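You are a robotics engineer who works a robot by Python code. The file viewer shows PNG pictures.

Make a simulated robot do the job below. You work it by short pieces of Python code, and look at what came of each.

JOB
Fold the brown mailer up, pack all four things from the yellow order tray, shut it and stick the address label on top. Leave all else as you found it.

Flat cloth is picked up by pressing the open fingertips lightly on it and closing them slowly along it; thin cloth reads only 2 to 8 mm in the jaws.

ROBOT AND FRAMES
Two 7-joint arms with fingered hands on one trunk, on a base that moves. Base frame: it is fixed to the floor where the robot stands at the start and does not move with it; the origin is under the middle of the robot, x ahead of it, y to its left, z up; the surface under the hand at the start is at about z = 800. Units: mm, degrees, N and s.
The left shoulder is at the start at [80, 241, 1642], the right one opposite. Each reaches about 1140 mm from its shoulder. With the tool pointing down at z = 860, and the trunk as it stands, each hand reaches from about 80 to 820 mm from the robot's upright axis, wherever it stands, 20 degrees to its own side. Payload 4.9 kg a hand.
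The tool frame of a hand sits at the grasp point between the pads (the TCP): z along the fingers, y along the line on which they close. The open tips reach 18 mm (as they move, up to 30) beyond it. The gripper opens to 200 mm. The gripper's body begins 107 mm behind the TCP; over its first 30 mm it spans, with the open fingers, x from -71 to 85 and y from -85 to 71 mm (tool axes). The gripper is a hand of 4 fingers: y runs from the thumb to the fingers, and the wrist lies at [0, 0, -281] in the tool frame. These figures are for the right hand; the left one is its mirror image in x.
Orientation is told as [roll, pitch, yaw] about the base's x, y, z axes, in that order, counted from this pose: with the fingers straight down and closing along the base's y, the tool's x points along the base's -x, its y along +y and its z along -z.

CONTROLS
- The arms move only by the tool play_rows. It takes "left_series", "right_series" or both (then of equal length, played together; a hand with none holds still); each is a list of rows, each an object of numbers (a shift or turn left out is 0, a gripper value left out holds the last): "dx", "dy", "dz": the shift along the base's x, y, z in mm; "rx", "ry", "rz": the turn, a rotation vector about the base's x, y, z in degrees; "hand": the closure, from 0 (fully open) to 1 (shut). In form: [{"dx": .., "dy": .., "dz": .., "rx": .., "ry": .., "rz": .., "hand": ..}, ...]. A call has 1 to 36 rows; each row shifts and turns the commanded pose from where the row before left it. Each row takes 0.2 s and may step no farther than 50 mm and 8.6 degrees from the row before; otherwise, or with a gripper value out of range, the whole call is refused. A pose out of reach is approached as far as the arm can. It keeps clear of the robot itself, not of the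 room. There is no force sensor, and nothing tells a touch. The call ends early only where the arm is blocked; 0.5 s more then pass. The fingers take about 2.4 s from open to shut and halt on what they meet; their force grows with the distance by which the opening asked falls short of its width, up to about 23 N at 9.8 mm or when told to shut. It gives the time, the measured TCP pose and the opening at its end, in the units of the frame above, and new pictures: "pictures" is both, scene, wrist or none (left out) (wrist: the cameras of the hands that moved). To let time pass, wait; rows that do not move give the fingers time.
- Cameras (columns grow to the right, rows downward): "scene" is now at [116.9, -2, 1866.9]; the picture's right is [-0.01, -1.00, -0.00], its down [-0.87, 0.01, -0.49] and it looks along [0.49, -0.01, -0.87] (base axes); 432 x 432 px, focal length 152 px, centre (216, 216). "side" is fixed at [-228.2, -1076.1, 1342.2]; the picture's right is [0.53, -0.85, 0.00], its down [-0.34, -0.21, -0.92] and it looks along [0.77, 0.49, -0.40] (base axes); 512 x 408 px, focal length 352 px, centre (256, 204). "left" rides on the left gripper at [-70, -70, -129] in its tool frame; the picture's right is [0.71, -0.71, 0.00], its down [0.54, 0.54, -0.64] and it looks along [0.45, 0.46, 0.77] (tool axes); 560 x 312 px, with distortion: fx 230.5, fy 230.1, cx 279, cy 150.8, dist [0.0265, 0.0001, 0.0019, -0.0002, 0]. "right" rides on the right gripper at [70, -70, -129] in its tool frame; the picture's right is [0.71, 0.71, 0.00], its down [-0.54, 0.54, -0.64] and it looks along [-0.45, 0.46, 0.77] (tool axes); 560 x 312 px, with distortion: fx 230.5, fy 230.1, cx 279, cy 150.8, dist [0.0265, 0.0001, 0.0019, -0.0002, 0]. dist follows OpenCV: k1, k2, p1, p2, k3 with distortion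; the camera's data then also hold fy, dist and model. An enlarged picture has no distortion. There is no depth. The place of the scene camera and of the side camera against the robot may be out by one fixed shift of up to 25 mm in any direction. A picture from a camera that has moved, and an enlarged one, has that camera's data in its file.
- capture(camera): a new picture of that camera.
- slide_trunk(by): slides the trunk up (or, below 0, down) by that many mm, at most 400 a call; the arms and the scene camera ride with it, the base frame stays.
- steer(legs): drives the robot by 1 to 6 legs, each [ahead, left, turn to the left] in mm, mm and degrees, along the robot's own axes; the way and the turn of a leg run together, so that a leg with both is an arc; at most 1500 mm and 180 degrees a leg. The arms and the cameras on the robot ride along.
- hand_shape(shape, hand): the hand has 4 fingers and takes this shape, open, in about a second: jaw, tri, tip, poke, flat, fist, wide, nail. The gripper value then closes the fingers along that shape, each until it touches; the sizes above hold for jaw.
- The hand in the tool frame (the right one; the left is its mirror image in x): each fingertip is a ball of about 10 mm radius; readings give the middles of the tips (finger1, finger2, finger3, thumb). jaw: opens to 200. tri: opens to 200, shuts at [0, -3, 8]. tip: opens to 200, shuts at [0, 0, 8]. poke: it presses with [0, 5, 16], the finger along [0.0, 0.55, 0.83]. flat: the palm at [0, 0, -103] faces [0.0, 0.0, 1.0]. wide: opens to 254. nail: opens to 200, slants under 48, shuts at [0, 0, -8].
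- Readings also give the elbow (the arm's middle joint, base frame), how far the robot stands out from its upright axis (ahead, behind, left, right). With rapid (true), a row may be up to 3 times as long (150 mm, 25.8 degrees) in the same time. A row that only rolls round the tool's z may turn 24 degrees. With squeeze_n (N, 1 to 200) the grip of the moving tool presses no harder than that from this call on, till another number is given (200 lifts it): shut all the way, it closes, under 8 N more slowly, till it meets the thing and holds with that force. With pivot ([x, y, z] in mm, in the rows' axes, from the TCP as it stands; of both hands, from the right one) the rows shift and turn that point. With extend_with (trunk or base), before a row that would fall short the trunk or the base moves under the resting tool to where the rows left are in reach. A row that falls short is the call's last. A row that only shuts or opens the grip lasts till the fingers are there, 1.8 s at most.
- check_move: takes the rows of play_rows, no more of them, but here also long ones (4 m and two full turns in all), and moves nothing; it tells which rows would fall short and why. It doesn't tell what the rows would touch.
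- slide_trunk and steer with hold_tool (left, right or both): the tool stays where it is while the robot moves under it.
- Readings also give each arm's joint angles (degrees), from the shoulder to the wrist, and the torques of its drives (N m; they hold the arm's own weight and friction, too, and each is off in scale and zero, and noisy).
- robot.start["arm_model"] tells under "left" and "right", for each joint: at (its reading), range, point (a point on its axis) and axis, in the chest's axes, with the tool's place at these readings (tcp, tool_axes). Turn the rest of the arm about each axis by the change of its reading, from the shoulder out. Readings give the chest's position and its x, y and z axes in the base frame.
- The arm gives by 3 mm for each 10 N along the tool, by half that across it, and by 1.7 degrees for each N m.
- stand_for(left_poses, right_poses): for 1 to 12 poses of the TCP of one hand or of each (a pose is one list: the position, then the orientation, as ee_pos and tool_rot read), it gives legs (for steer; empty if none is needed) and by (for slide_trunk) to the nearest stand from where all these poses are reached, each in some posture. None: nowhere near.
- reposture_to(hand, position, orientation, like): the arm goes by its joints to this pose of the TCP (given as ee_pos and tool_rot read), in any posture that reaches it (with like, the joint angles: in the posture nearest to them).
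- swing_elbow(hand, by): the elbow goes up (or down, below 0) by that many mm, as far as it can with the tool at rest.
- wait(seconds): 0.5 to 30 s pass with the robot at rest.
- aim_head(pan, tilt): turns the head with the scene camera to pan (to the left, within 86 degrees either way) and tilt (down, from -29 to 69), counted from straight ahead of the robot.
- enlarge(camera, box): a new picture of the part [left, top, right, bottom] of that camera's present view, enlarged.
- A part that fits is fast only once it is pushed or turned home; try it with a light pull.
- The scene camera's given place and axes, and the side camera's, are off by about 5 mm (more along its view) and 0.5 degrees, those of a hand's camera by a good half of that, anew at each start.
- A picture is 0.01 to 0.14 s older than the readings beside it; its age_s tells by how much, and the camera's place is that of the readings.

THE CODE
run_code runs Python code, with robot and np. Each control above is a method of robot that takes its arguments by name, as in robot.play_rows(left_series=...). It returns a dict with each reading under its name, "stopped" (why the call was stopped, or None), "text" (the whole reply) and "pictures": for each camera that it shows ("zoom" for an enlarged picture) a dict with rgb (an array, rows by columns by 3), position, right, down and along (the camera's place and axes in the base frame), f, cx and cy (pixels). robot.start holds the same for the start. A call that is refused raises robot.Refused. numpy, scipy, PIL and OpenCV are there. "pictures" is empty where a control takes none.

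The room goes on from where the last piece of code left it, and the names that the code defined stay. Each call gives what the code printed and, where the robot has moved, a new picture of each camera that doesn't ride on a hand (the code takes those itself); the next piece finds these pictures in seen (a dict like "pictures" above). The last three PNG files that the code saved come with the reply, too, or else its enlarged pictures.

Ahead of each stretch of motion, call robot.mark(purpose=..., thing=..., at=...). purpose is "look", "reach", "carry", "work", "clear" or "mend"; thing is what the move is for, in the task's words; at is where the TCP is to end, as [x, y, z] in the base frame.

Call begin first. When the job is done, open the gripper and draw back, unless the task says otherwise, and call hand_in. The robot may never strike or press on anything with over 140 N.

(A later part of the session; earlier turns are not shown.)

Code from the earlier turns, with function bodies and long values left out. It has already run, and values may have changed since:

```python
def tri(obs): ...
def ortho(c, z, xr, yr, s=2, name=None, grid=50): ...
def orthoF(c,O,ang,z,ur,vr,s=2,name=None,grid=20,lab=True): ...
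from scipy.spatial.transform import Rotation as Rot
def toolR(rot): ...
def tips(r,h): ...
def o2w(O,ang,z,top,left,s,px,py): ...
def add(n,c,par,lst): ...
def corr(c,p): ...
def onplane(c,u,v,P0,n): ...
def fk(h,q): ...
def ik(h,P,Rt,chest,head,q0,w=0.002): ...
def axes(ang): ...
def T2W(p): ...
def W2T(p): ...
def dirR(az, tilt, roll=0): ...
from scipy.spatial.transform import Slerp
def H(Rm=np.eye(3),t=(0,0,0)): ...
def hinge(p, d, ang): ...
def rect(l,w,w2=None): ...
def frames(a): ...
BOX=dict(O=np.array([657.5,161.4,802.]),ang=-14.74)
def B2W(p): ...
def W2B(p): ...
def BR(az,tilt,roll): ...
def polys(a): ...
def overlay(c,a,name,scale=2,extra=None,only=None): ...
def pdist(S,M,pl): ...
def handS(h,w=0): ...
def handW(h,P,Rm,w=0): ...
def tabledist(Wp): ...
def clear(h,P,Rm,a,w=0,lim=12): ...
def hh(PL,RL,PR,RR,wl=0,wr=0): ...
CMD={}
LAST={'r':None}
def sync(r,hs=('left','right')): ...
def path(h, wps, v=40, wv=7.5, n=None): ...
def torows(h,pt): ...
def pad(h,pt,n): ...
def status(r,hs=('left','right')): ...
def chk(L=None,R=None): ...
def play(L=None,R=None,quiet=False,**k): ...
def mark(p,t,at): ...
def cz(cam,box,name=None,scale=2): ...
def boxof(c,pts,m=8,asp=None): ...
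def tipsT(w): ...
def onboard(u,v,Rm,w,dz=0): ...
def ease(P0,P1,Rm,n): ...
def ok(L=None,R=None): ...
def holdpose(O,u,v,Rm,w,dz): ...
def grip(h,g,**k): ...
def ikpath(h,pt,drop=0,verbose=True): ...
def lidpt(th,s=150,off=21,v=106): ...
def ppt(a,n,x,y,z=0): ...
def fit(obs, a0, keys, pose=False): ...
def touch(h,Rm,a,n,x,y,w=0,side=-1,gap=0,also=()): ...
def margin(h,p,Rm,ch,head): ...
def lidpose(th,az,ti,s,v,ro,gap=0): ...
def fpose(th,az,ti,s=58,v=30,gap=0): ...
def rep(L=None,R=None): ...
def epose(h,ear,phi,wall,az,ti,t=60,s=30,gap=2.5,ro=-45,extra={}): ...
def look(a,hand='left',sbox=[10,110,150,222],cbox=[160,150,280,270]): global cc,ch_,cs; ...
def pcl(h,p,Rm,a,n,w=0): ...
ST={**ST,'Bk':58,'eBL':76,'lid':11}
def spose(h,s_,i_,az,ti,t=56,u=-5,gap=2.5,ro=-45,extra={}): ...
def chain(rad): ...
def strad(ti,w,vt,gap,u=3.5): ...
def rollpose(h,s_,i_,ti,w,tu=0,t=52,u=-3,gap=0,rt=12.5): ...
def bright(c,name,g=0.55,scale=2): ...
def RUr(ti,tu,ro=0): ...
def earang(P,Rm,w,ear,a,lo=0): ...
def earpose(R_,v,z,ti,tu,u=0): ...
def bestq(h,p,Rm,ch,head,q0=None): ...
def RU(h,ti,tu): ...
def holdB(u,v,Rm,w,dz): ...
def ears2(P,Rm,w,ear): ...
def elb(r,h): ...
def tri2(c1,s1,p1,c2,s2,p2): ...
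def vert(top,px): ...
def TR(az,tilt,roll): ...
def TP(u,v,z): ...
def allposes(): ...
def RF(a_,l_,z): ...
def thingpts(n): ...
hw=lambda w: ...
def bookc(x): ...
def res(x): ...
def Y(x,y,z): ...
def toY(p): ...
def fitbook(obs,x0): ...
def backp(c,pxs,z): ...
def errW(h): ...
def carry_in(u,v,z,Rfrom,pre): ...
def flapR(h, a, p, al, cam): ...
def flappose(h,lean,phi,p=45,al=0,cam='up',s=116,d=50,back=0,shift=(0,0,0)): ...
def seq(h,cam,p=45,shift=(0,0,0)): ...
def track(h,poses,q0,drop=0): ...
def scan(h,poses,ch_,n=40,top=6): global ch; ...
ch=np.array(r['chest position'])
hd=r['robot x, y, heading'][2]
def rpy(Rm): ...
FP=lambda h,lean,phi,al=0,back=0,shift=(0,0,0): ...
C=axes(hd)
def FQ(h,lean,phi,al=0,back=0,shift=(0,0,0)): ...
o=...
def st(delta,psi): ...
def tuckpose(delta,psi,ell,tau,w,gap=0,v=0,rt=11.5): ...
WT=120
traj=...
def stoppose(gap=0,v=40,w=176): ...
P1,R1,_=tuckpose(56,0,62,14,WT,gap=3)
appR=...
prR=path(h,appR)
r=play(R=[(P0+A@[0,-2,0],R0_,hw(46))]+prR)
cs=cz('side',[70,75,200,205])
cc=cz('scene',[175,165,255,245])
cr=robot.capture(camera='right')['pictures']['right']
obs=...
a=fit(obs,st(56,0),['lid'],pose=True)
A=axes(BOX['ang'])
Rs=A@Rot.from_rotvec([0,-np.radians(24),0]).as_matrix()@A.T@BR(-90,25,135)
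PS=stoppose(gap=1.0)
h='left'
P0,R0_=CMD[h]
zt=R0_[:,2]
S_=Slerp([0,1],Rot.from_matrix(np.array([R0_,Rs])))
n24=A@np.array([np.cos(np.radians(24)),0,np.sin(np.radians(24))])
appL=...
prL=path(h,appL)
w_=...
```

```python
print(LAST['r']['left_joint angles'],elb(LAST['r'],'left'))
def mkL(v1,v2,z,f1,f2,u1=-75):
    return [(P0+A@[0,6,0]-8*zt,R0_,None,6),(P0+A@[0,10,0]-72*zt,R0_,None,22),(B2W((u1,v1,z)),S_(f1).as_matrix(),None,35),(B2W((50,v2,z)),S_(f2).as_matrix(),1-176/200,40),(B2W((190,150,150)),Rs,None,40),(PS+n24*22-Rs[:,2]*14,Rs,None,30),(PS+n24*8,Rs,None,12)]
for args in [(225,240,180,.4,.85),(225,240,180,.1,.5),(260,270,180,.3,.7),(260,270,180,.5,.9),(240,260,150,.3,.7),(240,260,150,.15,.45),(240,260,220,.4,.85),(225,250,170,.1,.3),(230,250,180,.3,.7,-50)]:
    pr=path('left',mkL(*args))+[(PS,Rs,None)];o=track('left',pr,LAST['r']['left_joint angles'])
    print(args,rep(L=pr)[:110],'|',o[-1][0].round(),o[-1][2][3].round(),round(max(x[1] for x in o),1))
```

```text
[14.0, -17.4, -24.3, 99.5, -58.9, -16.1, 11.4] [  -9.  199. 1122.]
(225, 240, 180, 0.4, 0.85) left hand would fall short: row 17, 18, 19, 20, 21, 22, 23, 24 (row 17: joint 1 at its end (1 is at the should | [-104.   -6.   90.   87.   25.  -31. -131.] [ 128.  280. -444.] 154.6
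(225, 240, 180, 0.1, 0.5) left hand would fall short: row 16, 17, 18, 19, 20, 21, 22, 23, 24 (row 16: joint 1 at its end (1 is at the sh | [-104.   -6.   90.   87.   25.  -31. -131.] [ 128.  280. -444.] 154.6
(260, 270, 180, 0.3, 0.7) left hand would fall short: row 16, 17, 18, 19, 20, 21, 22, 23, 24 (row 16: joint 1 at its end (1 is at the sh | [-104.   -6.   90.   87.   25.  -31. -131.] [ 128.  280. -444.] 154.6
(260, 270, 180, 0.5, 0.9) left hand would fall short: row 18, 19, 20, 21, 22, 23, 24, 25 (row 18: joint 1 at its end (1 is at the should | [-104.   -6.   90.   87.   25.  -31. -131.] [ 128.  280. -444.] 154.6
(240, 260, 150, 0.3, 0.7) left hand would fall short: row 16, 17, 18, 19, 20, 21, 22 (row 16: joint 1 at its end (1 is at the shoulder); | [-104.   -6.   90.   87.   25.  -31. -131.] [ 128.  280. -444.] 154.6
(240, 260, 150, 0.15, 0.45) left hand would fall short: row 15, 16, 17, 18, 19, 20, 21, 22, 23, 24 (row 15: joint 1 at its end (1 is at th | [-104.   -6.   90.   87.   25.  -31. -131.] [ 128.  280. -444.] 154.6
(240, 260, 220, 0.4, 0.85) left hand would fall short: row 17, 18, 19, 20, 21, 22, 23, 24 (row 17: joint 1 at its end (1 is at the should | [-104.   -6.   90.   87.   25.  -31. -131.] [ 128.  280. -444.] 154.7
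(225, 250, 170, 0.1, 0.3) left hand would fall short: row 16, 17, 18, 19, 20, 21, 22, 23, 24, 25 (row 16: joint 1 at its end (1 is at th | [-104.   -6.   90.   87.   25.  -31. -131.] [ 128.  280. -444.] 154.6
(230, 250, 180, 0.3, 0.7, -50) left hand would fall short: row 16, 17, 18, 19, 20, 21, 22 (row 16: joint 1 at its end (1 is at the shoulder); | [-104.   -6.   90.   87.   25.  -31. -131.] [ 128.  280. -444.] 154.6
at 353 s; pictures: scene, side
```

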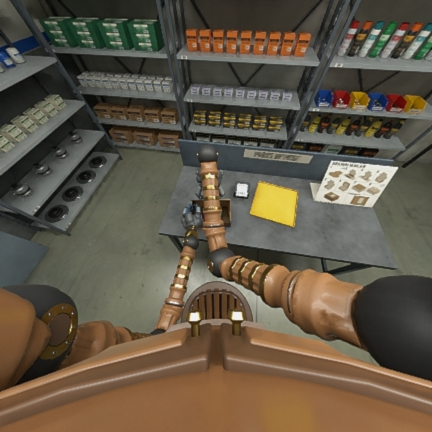

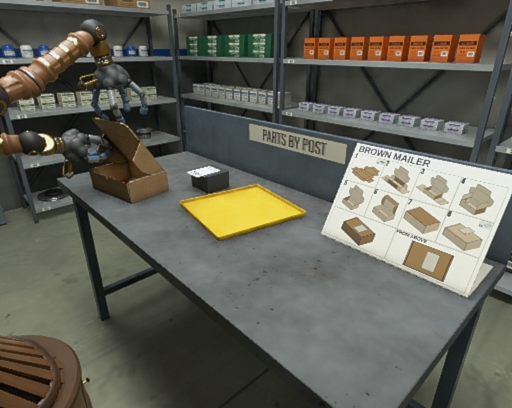

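```python
out=[(P0+A@[0,6,0]-8*zt,R0_,None,6),(P0+A@[0,10,0]-72*zt,R0_,None,22),(B2W((-92,185,180)),R0_,None,30)]
pr1=path('left',out);qa=track('left',pr1,LAST['r']['left_joint angles'])[-1][0];print(qa.round(),rep(L=pr1))
qS,e=ik('left',PS,Rs,ch,hd,np.array([25,45,-40,55,45,-60,-110.]));print(qS.round(),e,np.array(fk('left',qS)[2]).round())
for tgt in [(150,235,175),(170,215,170),(190,190,160),(120,250,180)]:
    Pm=B2W(tgt);qb,e=ik('left',Pm,Rs,ch,hd,qS);worst=[];mh=1e9
    for t in np.linspace(0,1,15):
        p,Rq,_=fk('left',qa*(1-t)+qb*t);Pw=C@p+ch;Rw=C@Rq
        worst.append((tuple(W2B(Pw).round()),clear('left',Pw,Rw,st(56,0),w=46,lim=30)));mh=min(mh,hh(Pw,Rw,*CMD['right'],46,WT))
    print(tgt,qb.round(),round(mh),[w for w in worst if w[1]],[w[0] for w in worst[::3]])
```

```text
np.float64(131.0)), 'Bk/tip:13 Bk/fing:21 lid/tip:9 lid/fing:8 lid/palm:-24 tuck/fing:28 tuck/palm:-8 dL/tip:9 dL/fing:5 dL/palm:-24 eBL/tip:15 eBL/fing:17 sL/tip:12 sL/fing:14 tL/tip:12 tL/fing:14 iL/tip:16 iL/fing:18'), ((np.float64(130.0), np.float64(150.0), np.float64(134.0)), 'Bk/tip:23 Bk/fing:25 lid/tip:23 lid/fing:20 lid/palm:-4 tuck/palm:7 dL/tip:23 dL/fing:20 dL/palm:-4 eBL/tip:25 eBL/fing:27 sL/tip:22 sL/fing:23 tL/tip:23 tL/fing:23 iL/tip:28 iL/fing:28'), ((np.float64(142.0), np.float64(158.0), np.float64(139.0)), 'lid/palm:20 tuck/palm:28 dL/palm:20')] [(np.float64(-92.0), np.float64(185.0), np.float64(180.0)), (np.float64(-4.0), np.float64(167.0), np.float64(146.0)), (np.float64(74.0), np.float64(149.0), np.float64(131.0)), (np.float64(130.0), np.float64(150.0), np.float64(134.0)), (np.float64(154.0), np.float64(188.0), np.float64(153.0))]
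(170, 215, 170) [  35.   36.  -46.   68.   49.  -69. -137.] 48 [((np.float64(-62.0), np.float64(177.0), np.float64(166.0)), 'dL/tip:24'), ((np.float64(-31.0), np.float64(168.0), np.float64(154.0)), 'F/fing:23 lid/fing:30 tuck/fing:30 dL/tip:1 dL/fing:-1 eFL/fing:28 sL/fing:27 tL/fing:25 iL/fing:25'), ((np.float64(-1.0), np.float64(158.0), np.float64(143.0)), 'F/fing:26 lid/tip:10 lid/fing:10 tuck/fing:11 dL/tip:-10 dL/fing:-12 eFL/tip:25 eFL/fing:19 sL/tip:22 sL/fing:20 tL/tip:22 tL/fing:17 iL/tip:23 iL/fing:17'), ((np.float64(28.0), np.float64(148.0), np.float64(135.0)), 'lid/tip:-9 lid/fing:-7 tuck/fing:9 tuck/palm:20 dL/tip:-12 dL/fing:-11 eBL/tip:19 eBL/fing:28 eFL/tip:26 eFL/fing:16 sL/tip:14 sL/fing:14 tL/tip:13 tL/fing:12 iL/tip:13 iL/fing:12'), ((np.float64(55.0), np.float64(139.0), np.float64(129.0)), 'lid/tip:-1 lid/fing:-13 lid/palm:5 tuck/fing:5 tuck/palm:-6 dL/tip:-11 dL/fing:-7 dL/palm:6 eBL/tip:11 eBL/fing:16 eFL/fing:18 sL/tip:9 sL/fing:12 tL/tip:7 tL/fing:8 iL/tip:7 iL/fing:8'), ((np.float64(80.0), np.float64(131.0), np.float64(125.0)), 'Bk/tip:16 lid/tip:-1 lid/fing:-13 lid/palm:-16 tuck/fing:3 tuck/palm:-20 dL/tip:-9 dL/fing:-8 dL/palm:-16 eBL/tip:9 eBL/fing:11 eFL/fing:22 sL/tip:9 sL/fing:11 tL/tip:4 tL/fing:6 iL/tip:4 iL/fing:6'), ((np.float64(103.0), np.float64(127.0), np.float64(124.0)), 'Bk/tip:2 Bk/fing:20 lid/tip:-11 lid/fing:1 lid/palm:-19 tuck/fing:20 tuck/palm:-21 dL/tip:-9 dL/fing:-14 dL/palm:-18 eBL/tip:8 eBL/fing:10 sL/tip:8 sL/fing:10 tL/tip:4 tL/fing:5 iL/tip:4 iL/fing:5'), ((np.float64(123.0), np.float64(126.0), np.float64(125.0)), 'Bk/tip:4 Bk/fing:9 lid/tip:-5 lid/fing:-12 lid/palm:-24 tuck/palm:-15 dL/tip:-5 dL/fing:-13 dL/palm:-23 eBL/tip:8 eBL/fing:9 sL/tip:8 sL/fing:8 tL/tip:6 tL/fing:6 iL/tip:6 iL/fing:6'), ((np.float64(139.0), np.float64(129.0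), np.float64(128.0)), 'Bk/tip:12 Bk/fing:10 lid/tip:12 lid/fing:1 lid/palm:-12 tuck/palm:7 dL/tip:12 dL/fing:1 dL/palm:-12 eBL/tip:14 eBL/fing:13 sL/tip:14 sL/fing:11 tL/tip:16 tL/fing:11 iL/tip:17 iL/fing:13'), ((np.float64(152.0), np.float64(136.0), np.float64(132.0)), 'Bk/tip:28 Bk/fing:24 lid/fing:23 lid/palm:12 tuck/palm:26 dL/fing:23 dL/palm:12 eBL/tip:30 eBL/fing:26 sL/tip:29 sL/fing:24 tL/fing:25 iL/fing:30')] [(np.float64(-92.0), np.float64(185.0), np.float64(180.0)), (np.float64(-1.0), np.float64(158.0), np.float64(143.0)), (np.float64(80.0), np.float64(131.0), np.float64(125.0)), (np.float64(139.0), np.float64(129.0), np.float64(128.0)), (np.float64(168.0), np.float64(166.0), np.float64(147.0))]
(190, 190, 160) [  31.   38.  -46.   62.   50.  -65. -137.] 45 [((np.float64(-61.0), np.float64(173.0), np.float64(164.0)), 'dL/tip:20'), ((np.float64(-30.0), np.float64(160.0), np.float64(150.0)), 'F/fing:20 lid/tip:30 dL/tip:-6 dL/fing:-8 eFL/tip:29 eFL/fing:27 sL/tip:29 sL/fing:26 tL/tip:29 tL/fing:23 iL/tip:29 iL/fing:23'), ((np.float64(1.0), np.float64(146.0), np.float64(138.0)), 'F/fing:23 lid/tip:10 lid/fing:12 tuck/fing:15 dL/tip:-12 dL/fing:-2 eFL/tip:22 eFL/fing:18 sL/tip:18 sL/fing:18 tL/tip:16 tL/fing:16 iL/tip:16 iL/fing:16'), ((np.float64(30.0), np.float64(133.0), np.float64(128.0)), 'lid/tip:-7 lid/fing:-5 tuck/fing:15 tuck/palm:20 dL/tip:-4 dL/fing:3 eBL/tip:15 eBL/fing:27 eFL/tip:26 eFL/fing:22 sL/tip:13 sL/fing:17 tL/tip:9 tL/fing:11 iL/tip:9 iL/fing:11'), ((np.float64(58.0), np.float64(121.0), np.float64(121.0)), 'F/cam:23 lid/tip:-3 lid/fing:-14 lid/palm:-2 tuck/fing:12 tuck/palm:-7 dL/tip:5 dL/fing:10 dL/palm:3 eBL/tip:16 eBL/fing:20 eFL/fing:28 eFL/cam:25 sL/tip:16 sL/fing:21 sL/cam:24 tL/tip:10 tL/fing:13 tL/cam:26 iL/tip:10 iL/fing:13'), ((np.float64(84.0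), np.float64(111.0), np.float64(116.0)), 'Bk/tip:8 lid/tip:1 lid/fing:-13 lid/palm:-23 tuck/fing:13 tuck/palm:-22 dL/tip:10 dL/fing:9 dL/palm:-18 eBL/tip:12 eBL/fing:22 sL/tip:9 sL/fing:23 sL/cam:28 tL/tip:9 tL/fing:16 tL/cam:28 iL/tip:14 iL/fing:16'), ((np.float64(108.0), np.float64(104.0), np.float64(114.0)), 'Bk/tip:-8 Bk/fing:12 lid/tip:-9 lid/fing:-2 lid/palm:-22 tuck/fing:28 tuck/palm:-20 dL/tip:13 dL/fing:3 dL/palm:-21 eBL/tip:18 eBL/fing:22 sL/tip:17 sL/fing:21 tL/tip:17 tL/fing:16 iL/tip:17 iL/fing:16'), ((np.float64(128.0), np.float64(101.0), np.float64(114.0)), 'Bk/tip:-6 Bk/fing:-4 lid/tip:-7 lid/fing:-13 lid/palm:-26 tuck/palm:-16 dL/tip:11 dL/fing:-8 dL/palm:-25 eBL/tip:20 eBL/fing:15 sL/tip:23 sL/fing:17 tL/tip:16 tL/fing:10 iL/tip:16 iL/fing:10'), ((np.float64(146.0), np.float64(103.0), np.float64(116.0)), 'Bk/tip:9 Bk/fing:-1 lid/tip:9 lid/fing:-11 lid/palm:-25 tuck/palm:6 dL/tip:14 dL/fing:-14 dL/palm:-17 eBL/tip:20 eBL/fing:8 sL/tip:23 sL/fing:8 tL/tip:21 tL/fing:3 iL/tip:21 iL/fing:3'), ((np.float64(161.0), np.float64(110.0), np.float64(120.0)), 'Bk/tip:25 Bk/fing:7 lid/tip:25 lid/fing:-0 lid/palm:-2 tuck/palm:28 dL/tip:25 dL/fing:-0 dL/palm:-2 eBL/tip:27 eBL/fing:9 sL/tip:30 sL/fing:8 tL/fing:8 iL/fing:10'), ((np.float64(172.0), np.float64(122.0), np.float64(126.0)), 'Bk/fing:28 lid/fing:29 lid/palm:28 dL/fing:29 dL/palm:28 eBL/fing:30 sL/fing:28 tL/fing:29')] [(np.float64(-92.0), np.float64(185.0), np.float64(180.0)), (np.float64(1.0), np.float64(146.0), np.float64(138.0)), (np.float64(84.0), np.float64(111.0), np.float64(116.0)), (np.float64(146.0), np.float64(103.0), np.float64(116.0)), (np.float64(181.0), np.float64(139.0), np.float64(135.0))]
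(120, 250, 180) [  43.   29.  -46.   79.   45.  -76. -139.] 61 [((np.float64(-37.0), np.float64(183.0), np.float64(159.0)), 'F/fing:28 dL/tip:17 dL/fing:15 sL/fing:30'), ((np.float64(-10.0), np.float64(180.0), np.float64(150.0)), 'F/fing:28 lid/tip:23 lid/fing:12 tuck/fing:12 dL/tip:12 dL/fing:-5 eFL/fing:23 sL/fing:21 tL/fing:21 iL/fing:22'), ((np.float64(16.0), np.float64(176.0), np.float64(144.0)), 'lid/tip:10 lid/fing:-5 tuck/fing:5 dL/tip:8 dL/fing:-12 eFL/fing:17 sL/tip:27 sL/fing:16 tL/tip:27 tL/fing:16 iL/fing:17'), ((np.float64(40.0), np.float64(173.0), np.float64(139.0)), 'lid/tip:4 lid/fing:-14 lid/palm:26 tuck/fing:1 tuck/palm:13 dL/tip:4 dL/fing:-8 dL/palm:21 eBL/tip:30 eFL/fing:14 sL/tip:23 sL/fing:14 tL/tip:23 tL/fing:14 iL/tip:28 iL/fing:16'), ((np.float64(63.0), np.float64(170.0), np.float64(136.0)), 'lid/tip:11 lid/fing:-13 lid/palm:3 tuck/fing:-5 tuck/palm:-2 dL/tip:11 dL/fing:-11 dL/palm:5 eBL/tip:27 eBL/fing:26 eFL/fing:21 sL/tip:23 sL/fing:15 tL/tip:23 tL/fing:15 iL/tip:28 iL/fing:18'), ((np.float64(83.0), np.float64(169.0), np.float64(136.0)), 'lid/tip:21 lid/fing:-6 lid/palm:-11 tuck/fing:1 tuck/palm:-9 dL/tip:21 dL/fing:-6 dL/palm:-7 eBL/tip:29 eBL/fing:28 sL/tip:25 sL/fing:21 tL/tip:25 tL/fing:21 iL/fing:26'), ((np.float64(100.0), np.float64(170.0), np.float64(137.0)), 'lid/fing:9 lid/palm:-3 tuck/fing:17 tuck/palm:1 dL/fing:9 dL/palm:-5'), ((np.float64(113.0), np.float64(174.0), np.float64(141.0)), 'lid/fing:23 lid/palm:10 tuck/palm:15 dL/fing:23 dL/palm:10')] [(np.float64(-92.0), np.float64(185.0), np.float64(180.0)), (np.float64(-10.0), np.float64(180.0), np.float64(150.0)), (np.float64(63.0), np.float64(170.0), np.float64(136.0)), (np.float64(113.0), np.float64(174.0), np.float64(141.0)), (np.float64(130.0), np.float64(208.0), np.float64(160.0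))]
at 353 s; pictures: scene, side
```

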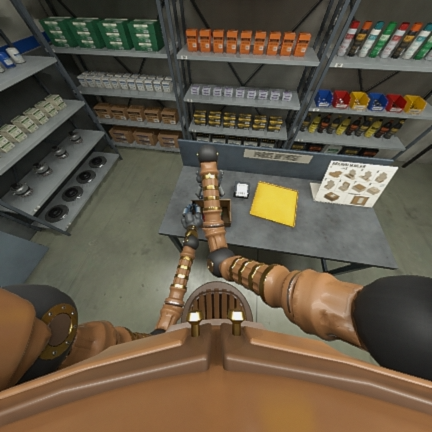

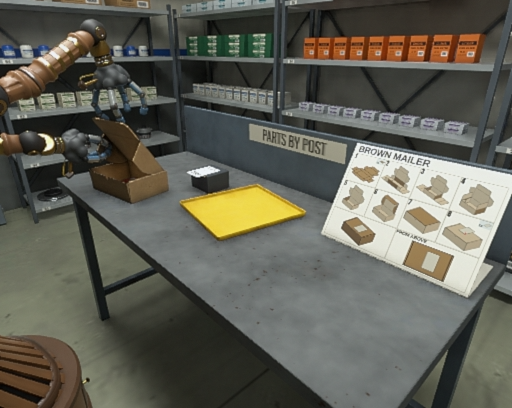

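```python
a56=st(56,0);FR=frames(a56)
def minclear(h,p,q,w):
    S=handW(h,p,q,w);Q=W2B(S[:,:3]);return min((pdist(Q,M,pl)-S[:,3]).min() for n,(M,pl) in FR.items() if n in('F','lid','tuck','dL','sL','tL','Bk'))
def mkL2(u1,v1,z1,az1,ti1,ro1,u2,v2,z2,f2):
    Ra=BR(az1,ti1,ro1);S2=Slerp([0,1],Rot.from_matrix(np.array([Ra,Rs])))
    return [(P0+A@[0,6,0]-8*zt,R0_,None,6),(P0+A@[0,10,0]-66*zt,R0_,None,22),(B2W((u1,v1,z1)),Ra,None,35),(B2W((u2,v2,z2)),S2(f2).as_matrix(),None,40),(B2W((190,150,150)),Rs,1-176/200,40),(PS+n24*22-Rs[:,2]*14,Rs,None,30),(PS+n24*8,Rs,None,12)]
res_=[]
import itertools
for (u1,v1,z1),(az1,ti1,ro1),(u2,v2,z2,f2) in itertools.product([(-60,215,170),(-20,235,170),(-70,200,210)],[(25,45,-135),(40,40,-125),(10,35,-150),(30,30,-150)],[(90,245,165,0.4),(100,235,170,0.6)]):
    w=mkL2(u1,v1,z1,az1,ti1,ro1,u2,v2,z2,f2);pr=path('left',w)
    t=rep(L=pr+[(PS,Rs,None)])
    if t.startswith('every'):
        mc=min(minclear('left',p,q,46) for p,q,g in pr[4:-4]);mh=min(hh(p,q,*CMD['right'],46,WT) for p,q,g in pr[4:])
        print((u1,v1,z1,az1,ti1,ro1,u2,v2,z2,f2),len(pr),round(mc),round(mh))
```

```text
(-60, 215, 170, 25, 45, -135, 90, 245, 165, 0.4) 27 14 55
(-60, 215, 170, 25, 45, -135, 100, 235, 170, 0.6) 27 14 55
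(-60, 215, 170, 40, 40, -125, 90, 245, 165, 0.4) 30 14 55
(-60, 215, 170, 40, 40, -125, 100, 235, 170, 0.6) 30 14 55
(-60, 215, 170, 10, 35, -150, 90, 245, 165, 0.4) 27 15 55
(-60, 215, 170, 10, 35, -150, 100, 235, 170, 0.6) 27 15 55
(-60, 215, 170, 30, 30, -150, 90, 245, 165, 0.4) 28 13 55
(-60, 215, 170, 30, 30, -150, 100, 235, 170, 0.6) 28 13 55
(-20, 235, 170, 25, 45, -135, 90, 245, 165, 0.4) 27 11 55
(-20, 235, 170, 25, 45, -135, 100, 235, 170, 0.6) 27 10 55
(-20, 235, 170, 40, 40, -125, 90, 245, 165, 0.4) 30 11 55
(-20, 235, 170, 40, 40, -125, 100, 235, 170, 0.6) 30 11 55
(-20, 235, 170, 10, 35, -150, 90, 245, 165, 0.4) 27 14 55
(-20, 235, 170, 10, 35, -150, 100, 235, 170, 0.6) 27 13 55
(-20, 235, 170, 30, 30, -150, 90, 245, 165, 0.4) 28 10 55
(-20, 235, 170, 30, 30, -150, 100, 235, 170, 0.6) 28 10 55
(-70, 200, 210, 25, 45, -135, 90, 245, 165, 0.4) 27 12 51
(-70, 200, 210, 25, 45, -135, 100, 235, 170, 0.6) 27 13 53
(-70, 200, 210, 40, 40, -125, 90, 245, 165, 0.4) 30 4 34
(-70, 200, 210, 40, 40, -125, 100, 235, 170, 0.6) 30 5 33
(-70, 200, 210, 10, 35, -150, 90, 245, 165, 0.4) 29 19 53
(-70, 200, 210, 10, 35, -150, 100, 235, 170, 0.6) 27 20 55
(-70, 200, 210, 30, 30, -150, 90, 245, 165, 0.4) 30 13 42
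(-70, 200, 210, 30, 30, -150, 100, 235, 170, 0.6) 28 13 41
at 353 s; pictures: scene, side
```

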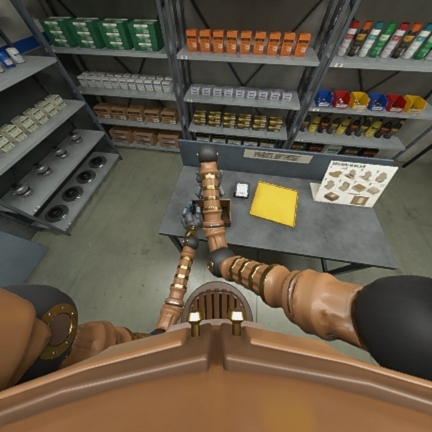

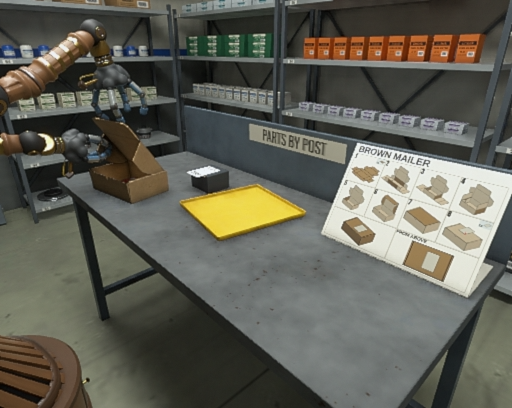

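```python
w=mkL2(-70,205,205,10,35,-150,100,240,170,0.6);prL=path('left',w);w_=46;cl_=[]
for p,q,g in prL:
    if g: w_=176
    cl_.append((round(minclear('left',p,q,w_)),round(hh(p,q,*CMD['right'],w_,WT))))
print(cl_);good=ok(L=prL)
if good and min(c[0] for c in cl_[4:-2])>10:
    mark('reach','back wall of the brown mailer',PS)
    r=play(L=[(P0+A@[0,2,0],R0_,1-46/200)]+prL)
    print(W2B(tips(r,'left')).round(1),elb(r,'left'))
    cs=cz('side',[70,75,200,205]);overlay(cs,a56,'a.png',2)
    cc=cz('scene',[175,165,255,245]);overlay(cc,a56,'b.png',2.5)
    cl=robot.capture(camera='left')['pictures']['left'];overlay(cl,a56,'c.png',2)
```

```text
[(7, 46), (9, 47), (12, 55), (24, 68), (25, 66), (23, 60), (26, 57), (32, 59), (26, 64), (24, 69), (24, 72), (25, 77), (25, 82), (28, 92), (33, 107), (46, 124), (58, 139), (35, 121), (39, 115), (46, 108), (47, 101), (43, 84), (38, 68), (32, 64), (26, 59), (19, 56), (9, 55)]
left B [190.1  42.3  84.3] err [-0.9 -1.   0.2] rot 0.3 w 175.7 q [-9.3, 32.1, 9.1, 52.8, 22.5, -62.4, -145.9] tq [1.88, 22.0, -0.22, 10.57, 0.9, 0.78, 0.28] 
   tips [[-98.0, 0.0, 8.5], [0.1, 98.7, 7.7], [98.1, -0.9, 8.5], [-0.6, -97.9, 7.3]]
t 359.6 stopped None
[[141.5 101.4  22.5]
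 [117.3 -24.3  77. ]
 [245.7 -23.4 132.1]
 [267.5 102.5  78.9]] [ 352.  202. 1204.]
at 360 s; pictures: scene, side, a.png, b.png, c.png
```

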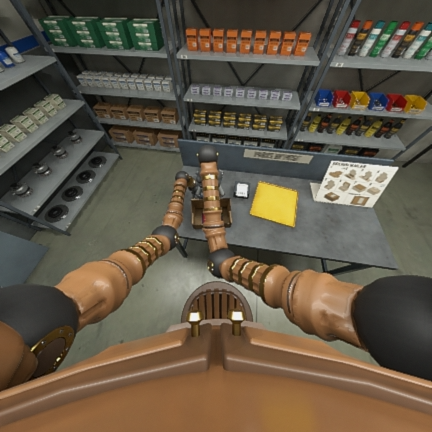

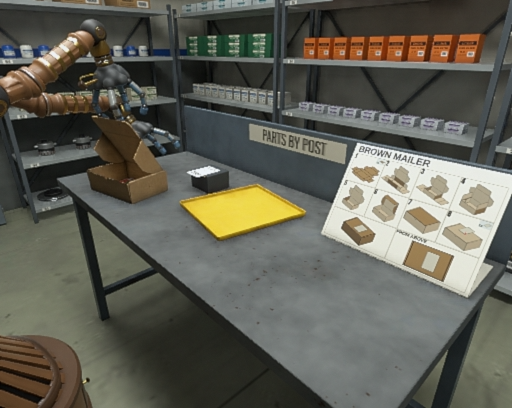

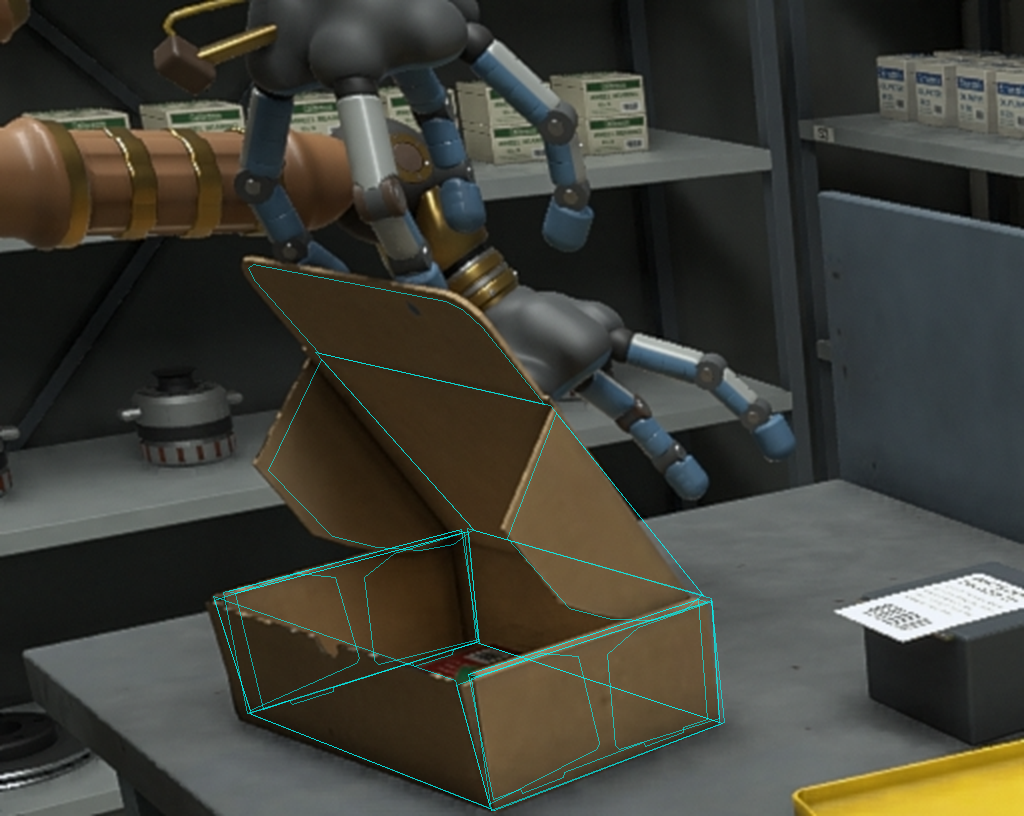

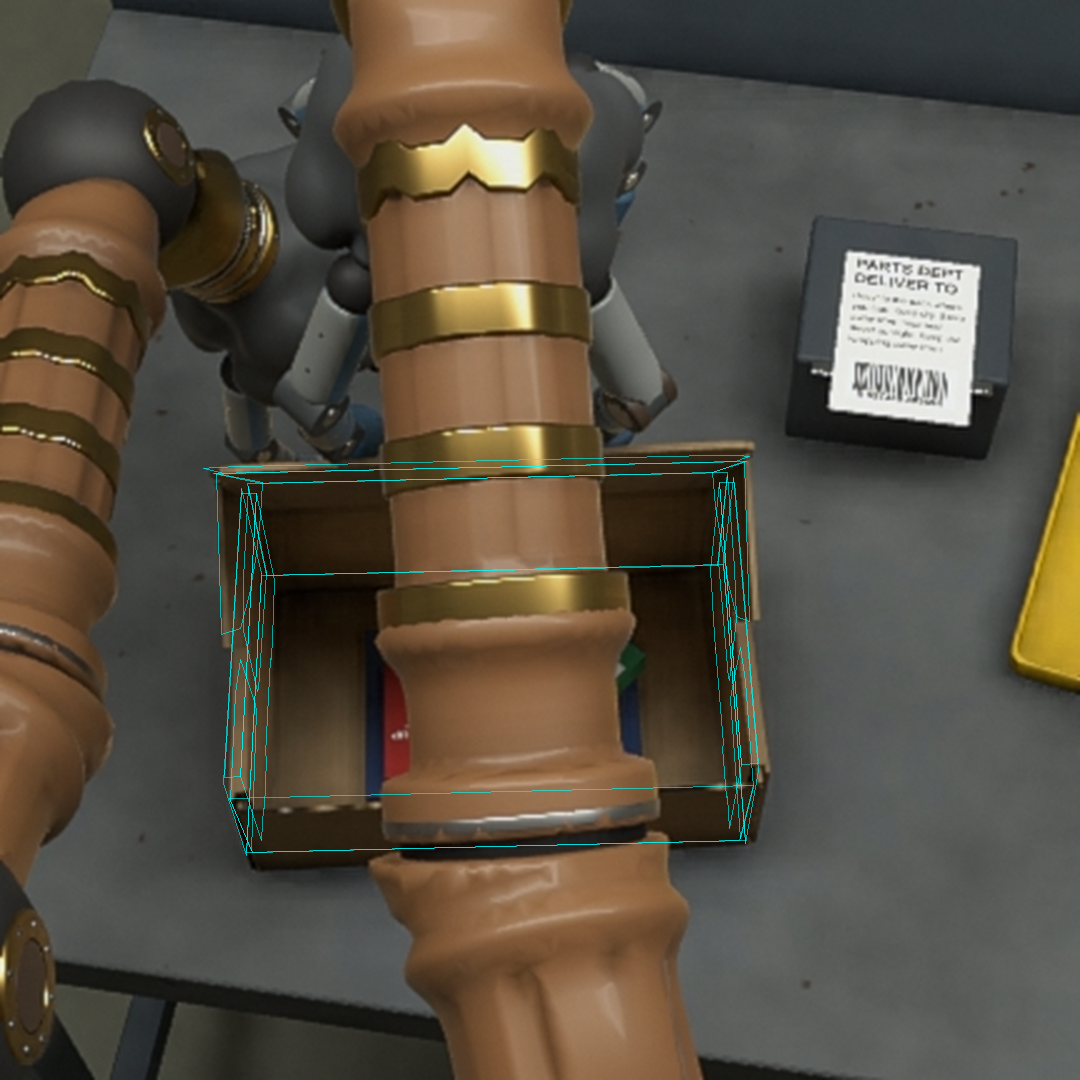

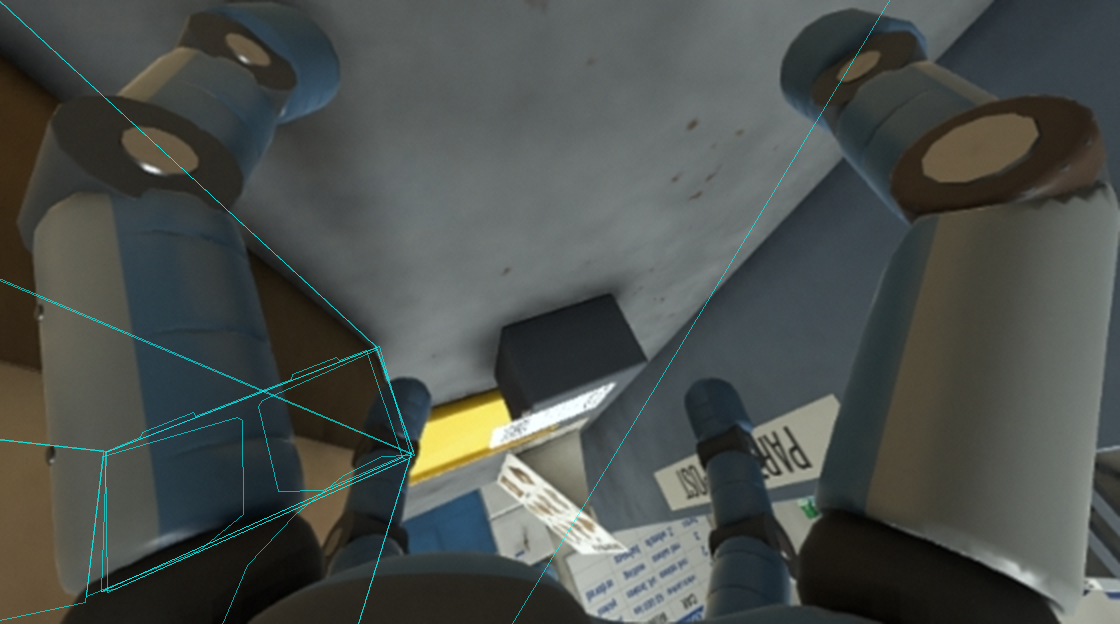

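```python
obs=[(cs,2,(494,807),'base',(-86.5,-131)),(cs,2,(721,721),'base',(86.5,-131)),(cs,2,(241,718),'base',(-86.5,131)),
     (cc,2.5,(754,841),'base',(-86.5,-131)),(cc,2.5,(256,867),'base',(-86.5,131)),(cs,2,(549,403),'lid',(169.5,-120)),(cs,2,(305,349),'lid',(169.5,120)),
     (cs,2,(244,260),'tuck',(74,108)),(cs,2,(210,605),'F',(84,-128)),(cs,2,(459,684),'F',(84,128))]
a=fit(obs,st(56,0),['lid','tuck','F'],pose=True)
overlay(cs,a,'a.png',2);overlay(cc,a,'b.png',2.5)
print(W2B(tips(LAST['r'],'right')).round(1),W2B(tips(LAST['r'],'left')).round(1))
print([round(pcl('right',np.array(LAST['r']['right_ee_pos']),toolR(LAST['r']['right_tool_rot']),a,'tuck',117),1)])
cr=robot.capture(camera='right')['pictures']['right'];overlay(cr,a,'c.png',2)
```

```text
{'lid': 36.4, 'tuck': -2.8, 'F': 84.1} res [3.4 1.9 0.3 0.8 1.3 1.7 2.3 0.6 3.8 1.1] ('T', array([  8.5, -89.8, 802. ]), np.float64(12.0))
[[-19.1  50.7 284. ]
 [ 74.3  47.6 307. ]
 [ 72.1 -49.3 307.1]
 [-22.4 -47.8 283.6]] [[149.1  98.7  22.5]
 [121.4 -26.3  77. ]
 [249.7 -29.  132.1]
 [275.1  96.2  78.9]]
[1.2]
at 360 s; pictures: a.png, b.png, c.png
```

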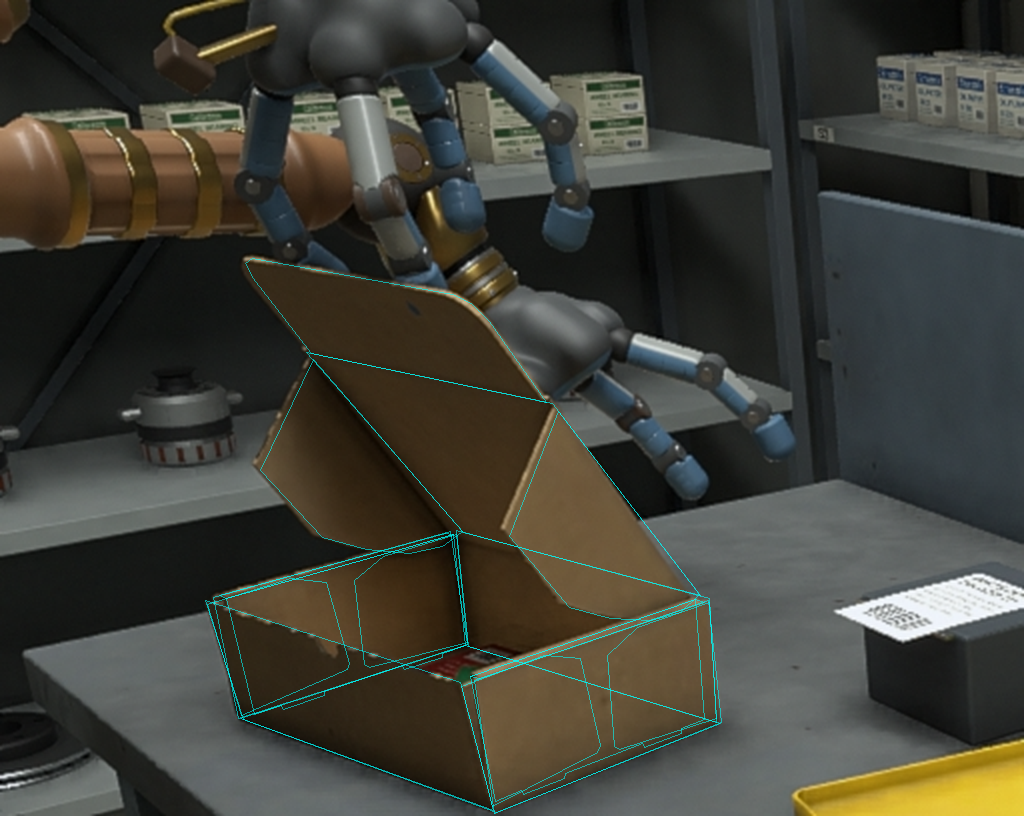

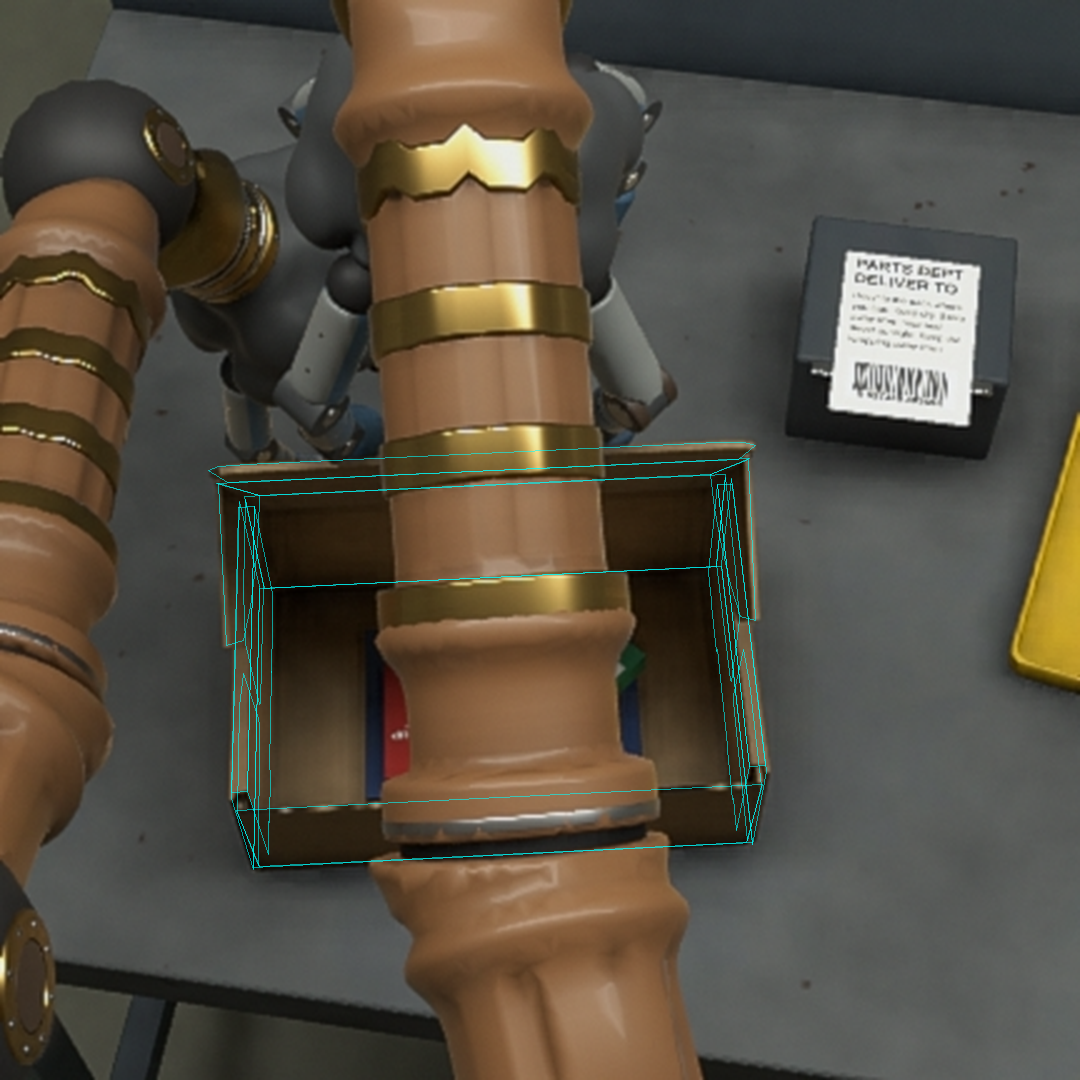

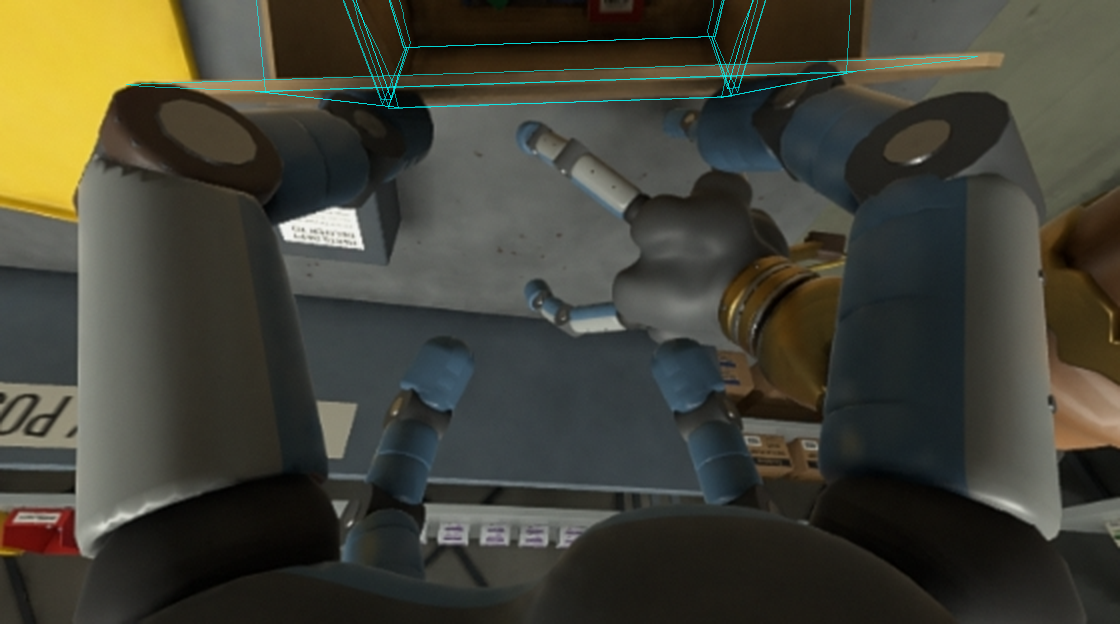

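```python
ST['F']=83.7;A=axes(BOX['ang'])
Rs=A@Rot.from_rotvec([0,-np.radians(24),0]).as_matrix()@A.T@BR(-90,25,135)
PS=stoppose(gap=1.0)
WT=118
prR=path('right',[tuckpose(*t_,WT)[:2] for t_ in [(52,12,62,15),(47,28,62,17),(44,45,61,19)]],v=14)
prL=path('left',[(PS,Rs)],n=3)
print(len(prR),ok(L=prL,R=prR))
mark('work','tuck flap of the brown mailer',prR[-1][0])
r=play(L=prL,R=prR)
a=st(44,45)
cs=cz('side',[70,95,190,215]);overlay(cs,a,'a.png',2)
cc=cz('scene',[175,165,255,245]);overlay(cc,a,'b.png',2.5)
cr=robot.capture(camera='right')['pictures']['right'];overlay(cr,a,'c.png',2)
print(elb(r,'right'),elb(r,'left'))
```

```text
8 True
left B [183.2  43.9  80.5] err [-0.5  0.5 -0.3] rot 0.2 w 175.7 q [-9.7, 29.1, 9.3, 56.9, 22.2, -62.4, -144.1] tq [1.77, 21.36, -0.02, 10.41, 0.87, 0.94, 0.26] 
   tips [[-98.0, 0.0, 8.5], [0.1, 98.7, 7.7], [98.1, -0.9, 8.5], [-0.6, -97.9, 7.3]]
right B [-47.3  -0.3 236.7] err [ 1.3 -0.3  1.7] rot 0.3 w 120.7 q [-70.8, 17.8, 48.9, 107.8, -20.0, -100.1, -33.0] tq [-0.94, 17.94, -5.77, 11.36, 0.4, 0.36, -0.11] 
   tips [[68.8, 0.0, 7.5], [0.8, 68.1, 8.1], [-68.5, 0.4, 8.3], [0.0, -71.7, 7.9]]
t 361.7 stopped None
[ 166.  -99. 1143.] [ 333.  203. 1187.]
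at 362 s; pictures: scene, side, a.png, b.png, c.png
```

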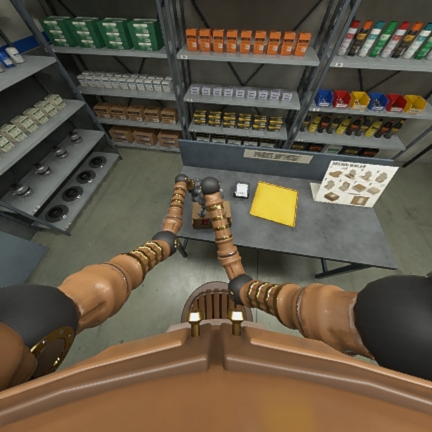

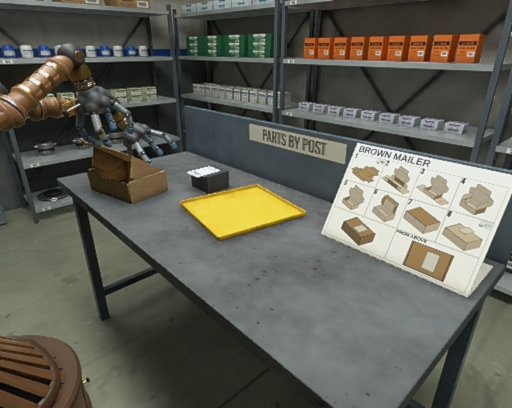

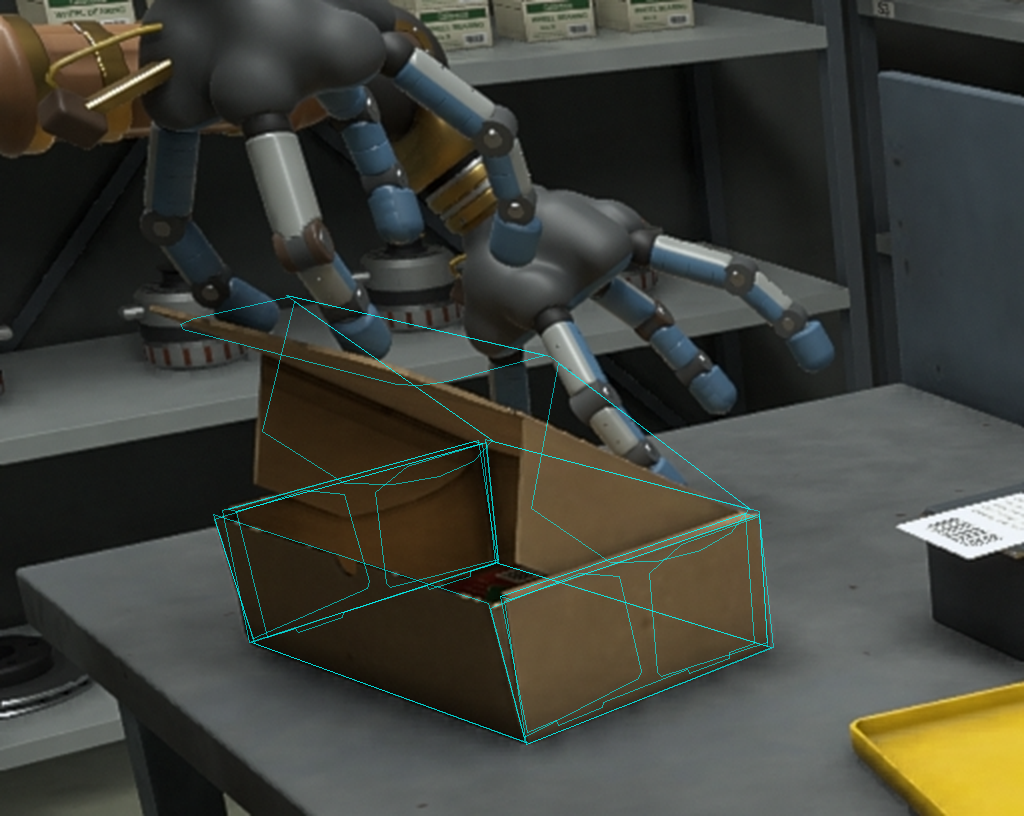

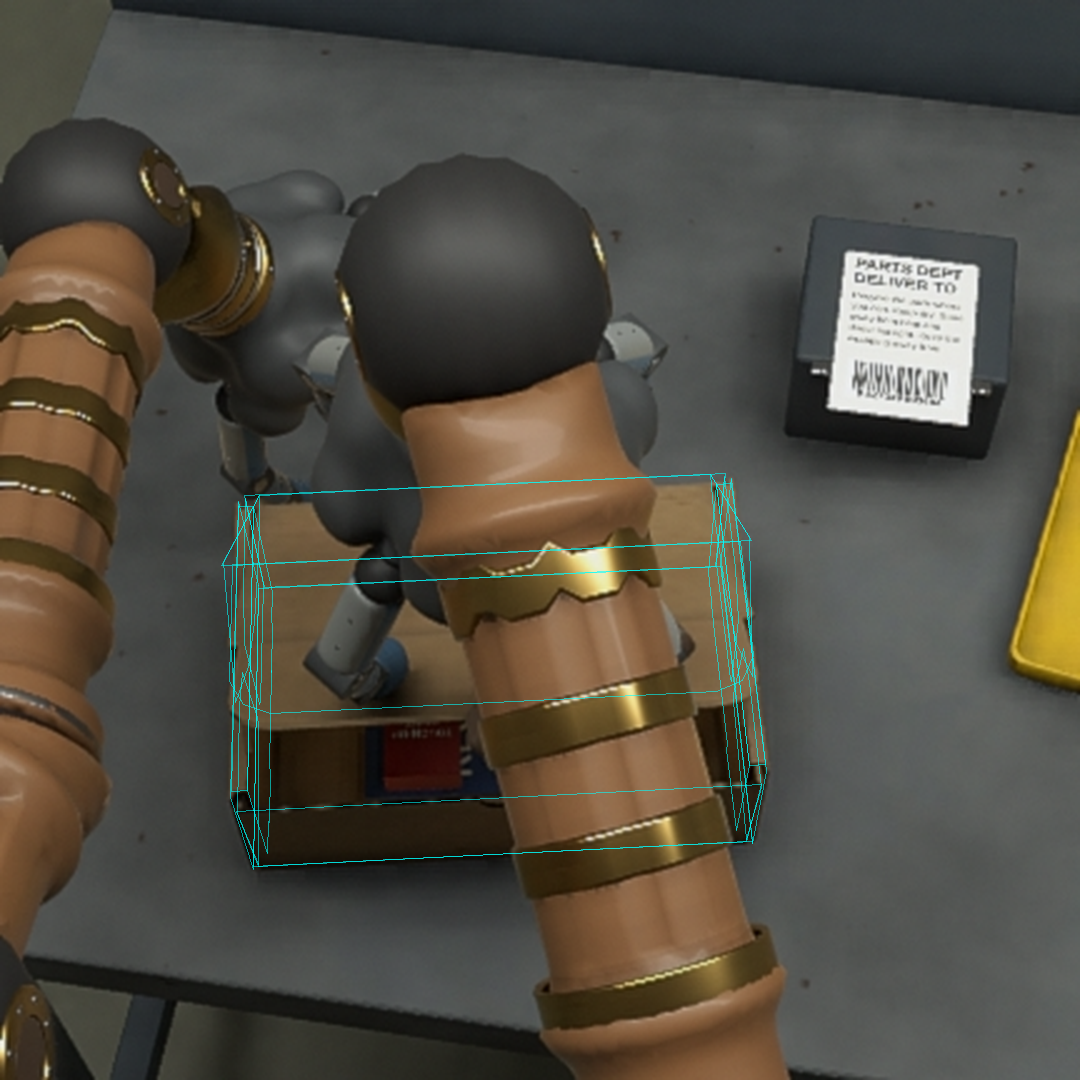

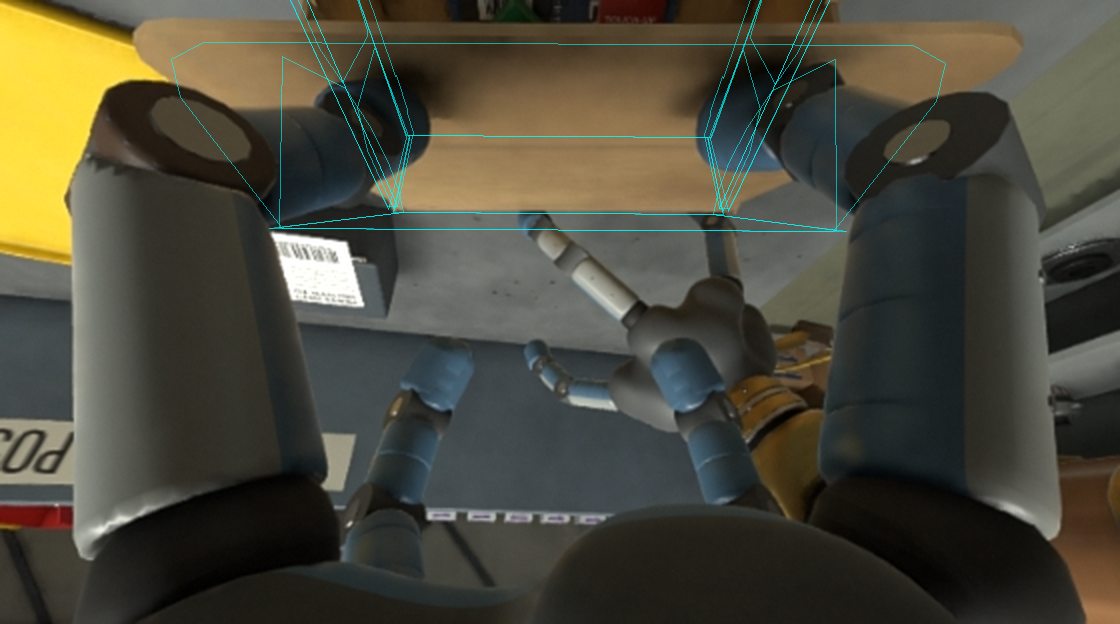

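```python
obs=[(cs,2,(526,742),'base',(-86.5,-131)),(cs,2,(772,647),'base',(86.5,-131)),(cs,2,(248,641),'base',(-86.5,131)),
     (cc,2.5,(754,841),'base',(-86.5,-131)),(cc,2.5,(256,867),'base',(-86.5,131)),(cs,2,(522,417),'dR',(0,163)),(cs,2,(261,353),'dL',(0,-163)),(cs,2,(516,563),'dR',(74,136.5)),
     (cs,2,(150,309),'tuck',(74,108)),(cc,2.5,(330,725),'tuck',(77,73)),(cr,2,(560,24),'tuck',(77,0))]
a=fit(obs,st(33,10),['lid','tuck','dR'],pose=True)
overlay(cs,a,'a.png',2);overlay(cr,a,'c.png',2)
print('delta',180-ST['Bk']-a['lid'])
M=frames(a)['tuck'][0];print([(np.linalg.inv(M)@np.r_[t,1])[:3].round(1) for t in W2B(tips(LAST['r'],'right'))])
z3=cz('side',[85,130,175,190]);overlay(z3,None,'b.png',2)
```

```text
{'lid': 60.9, 'tuck': 1.8, 'dR': 95.9} res [1.6 2.1 1.5 1.6 2.7 4.8 2.9 0.2 0.9 2.8 0.7] ('T', array([  6.4, -89.9, 802. ]), np.float64(12.3))
delta 32.199999999999996
[array([ 52.2,  48.2, -17.3]), array([-10.8,  48.3, -90. ]), array([-11.4, -48.6, -91. ]), array([ 53.6, -51.1, -15.8])]
at 362 s; pictures: a.png, c.png, b.png
```

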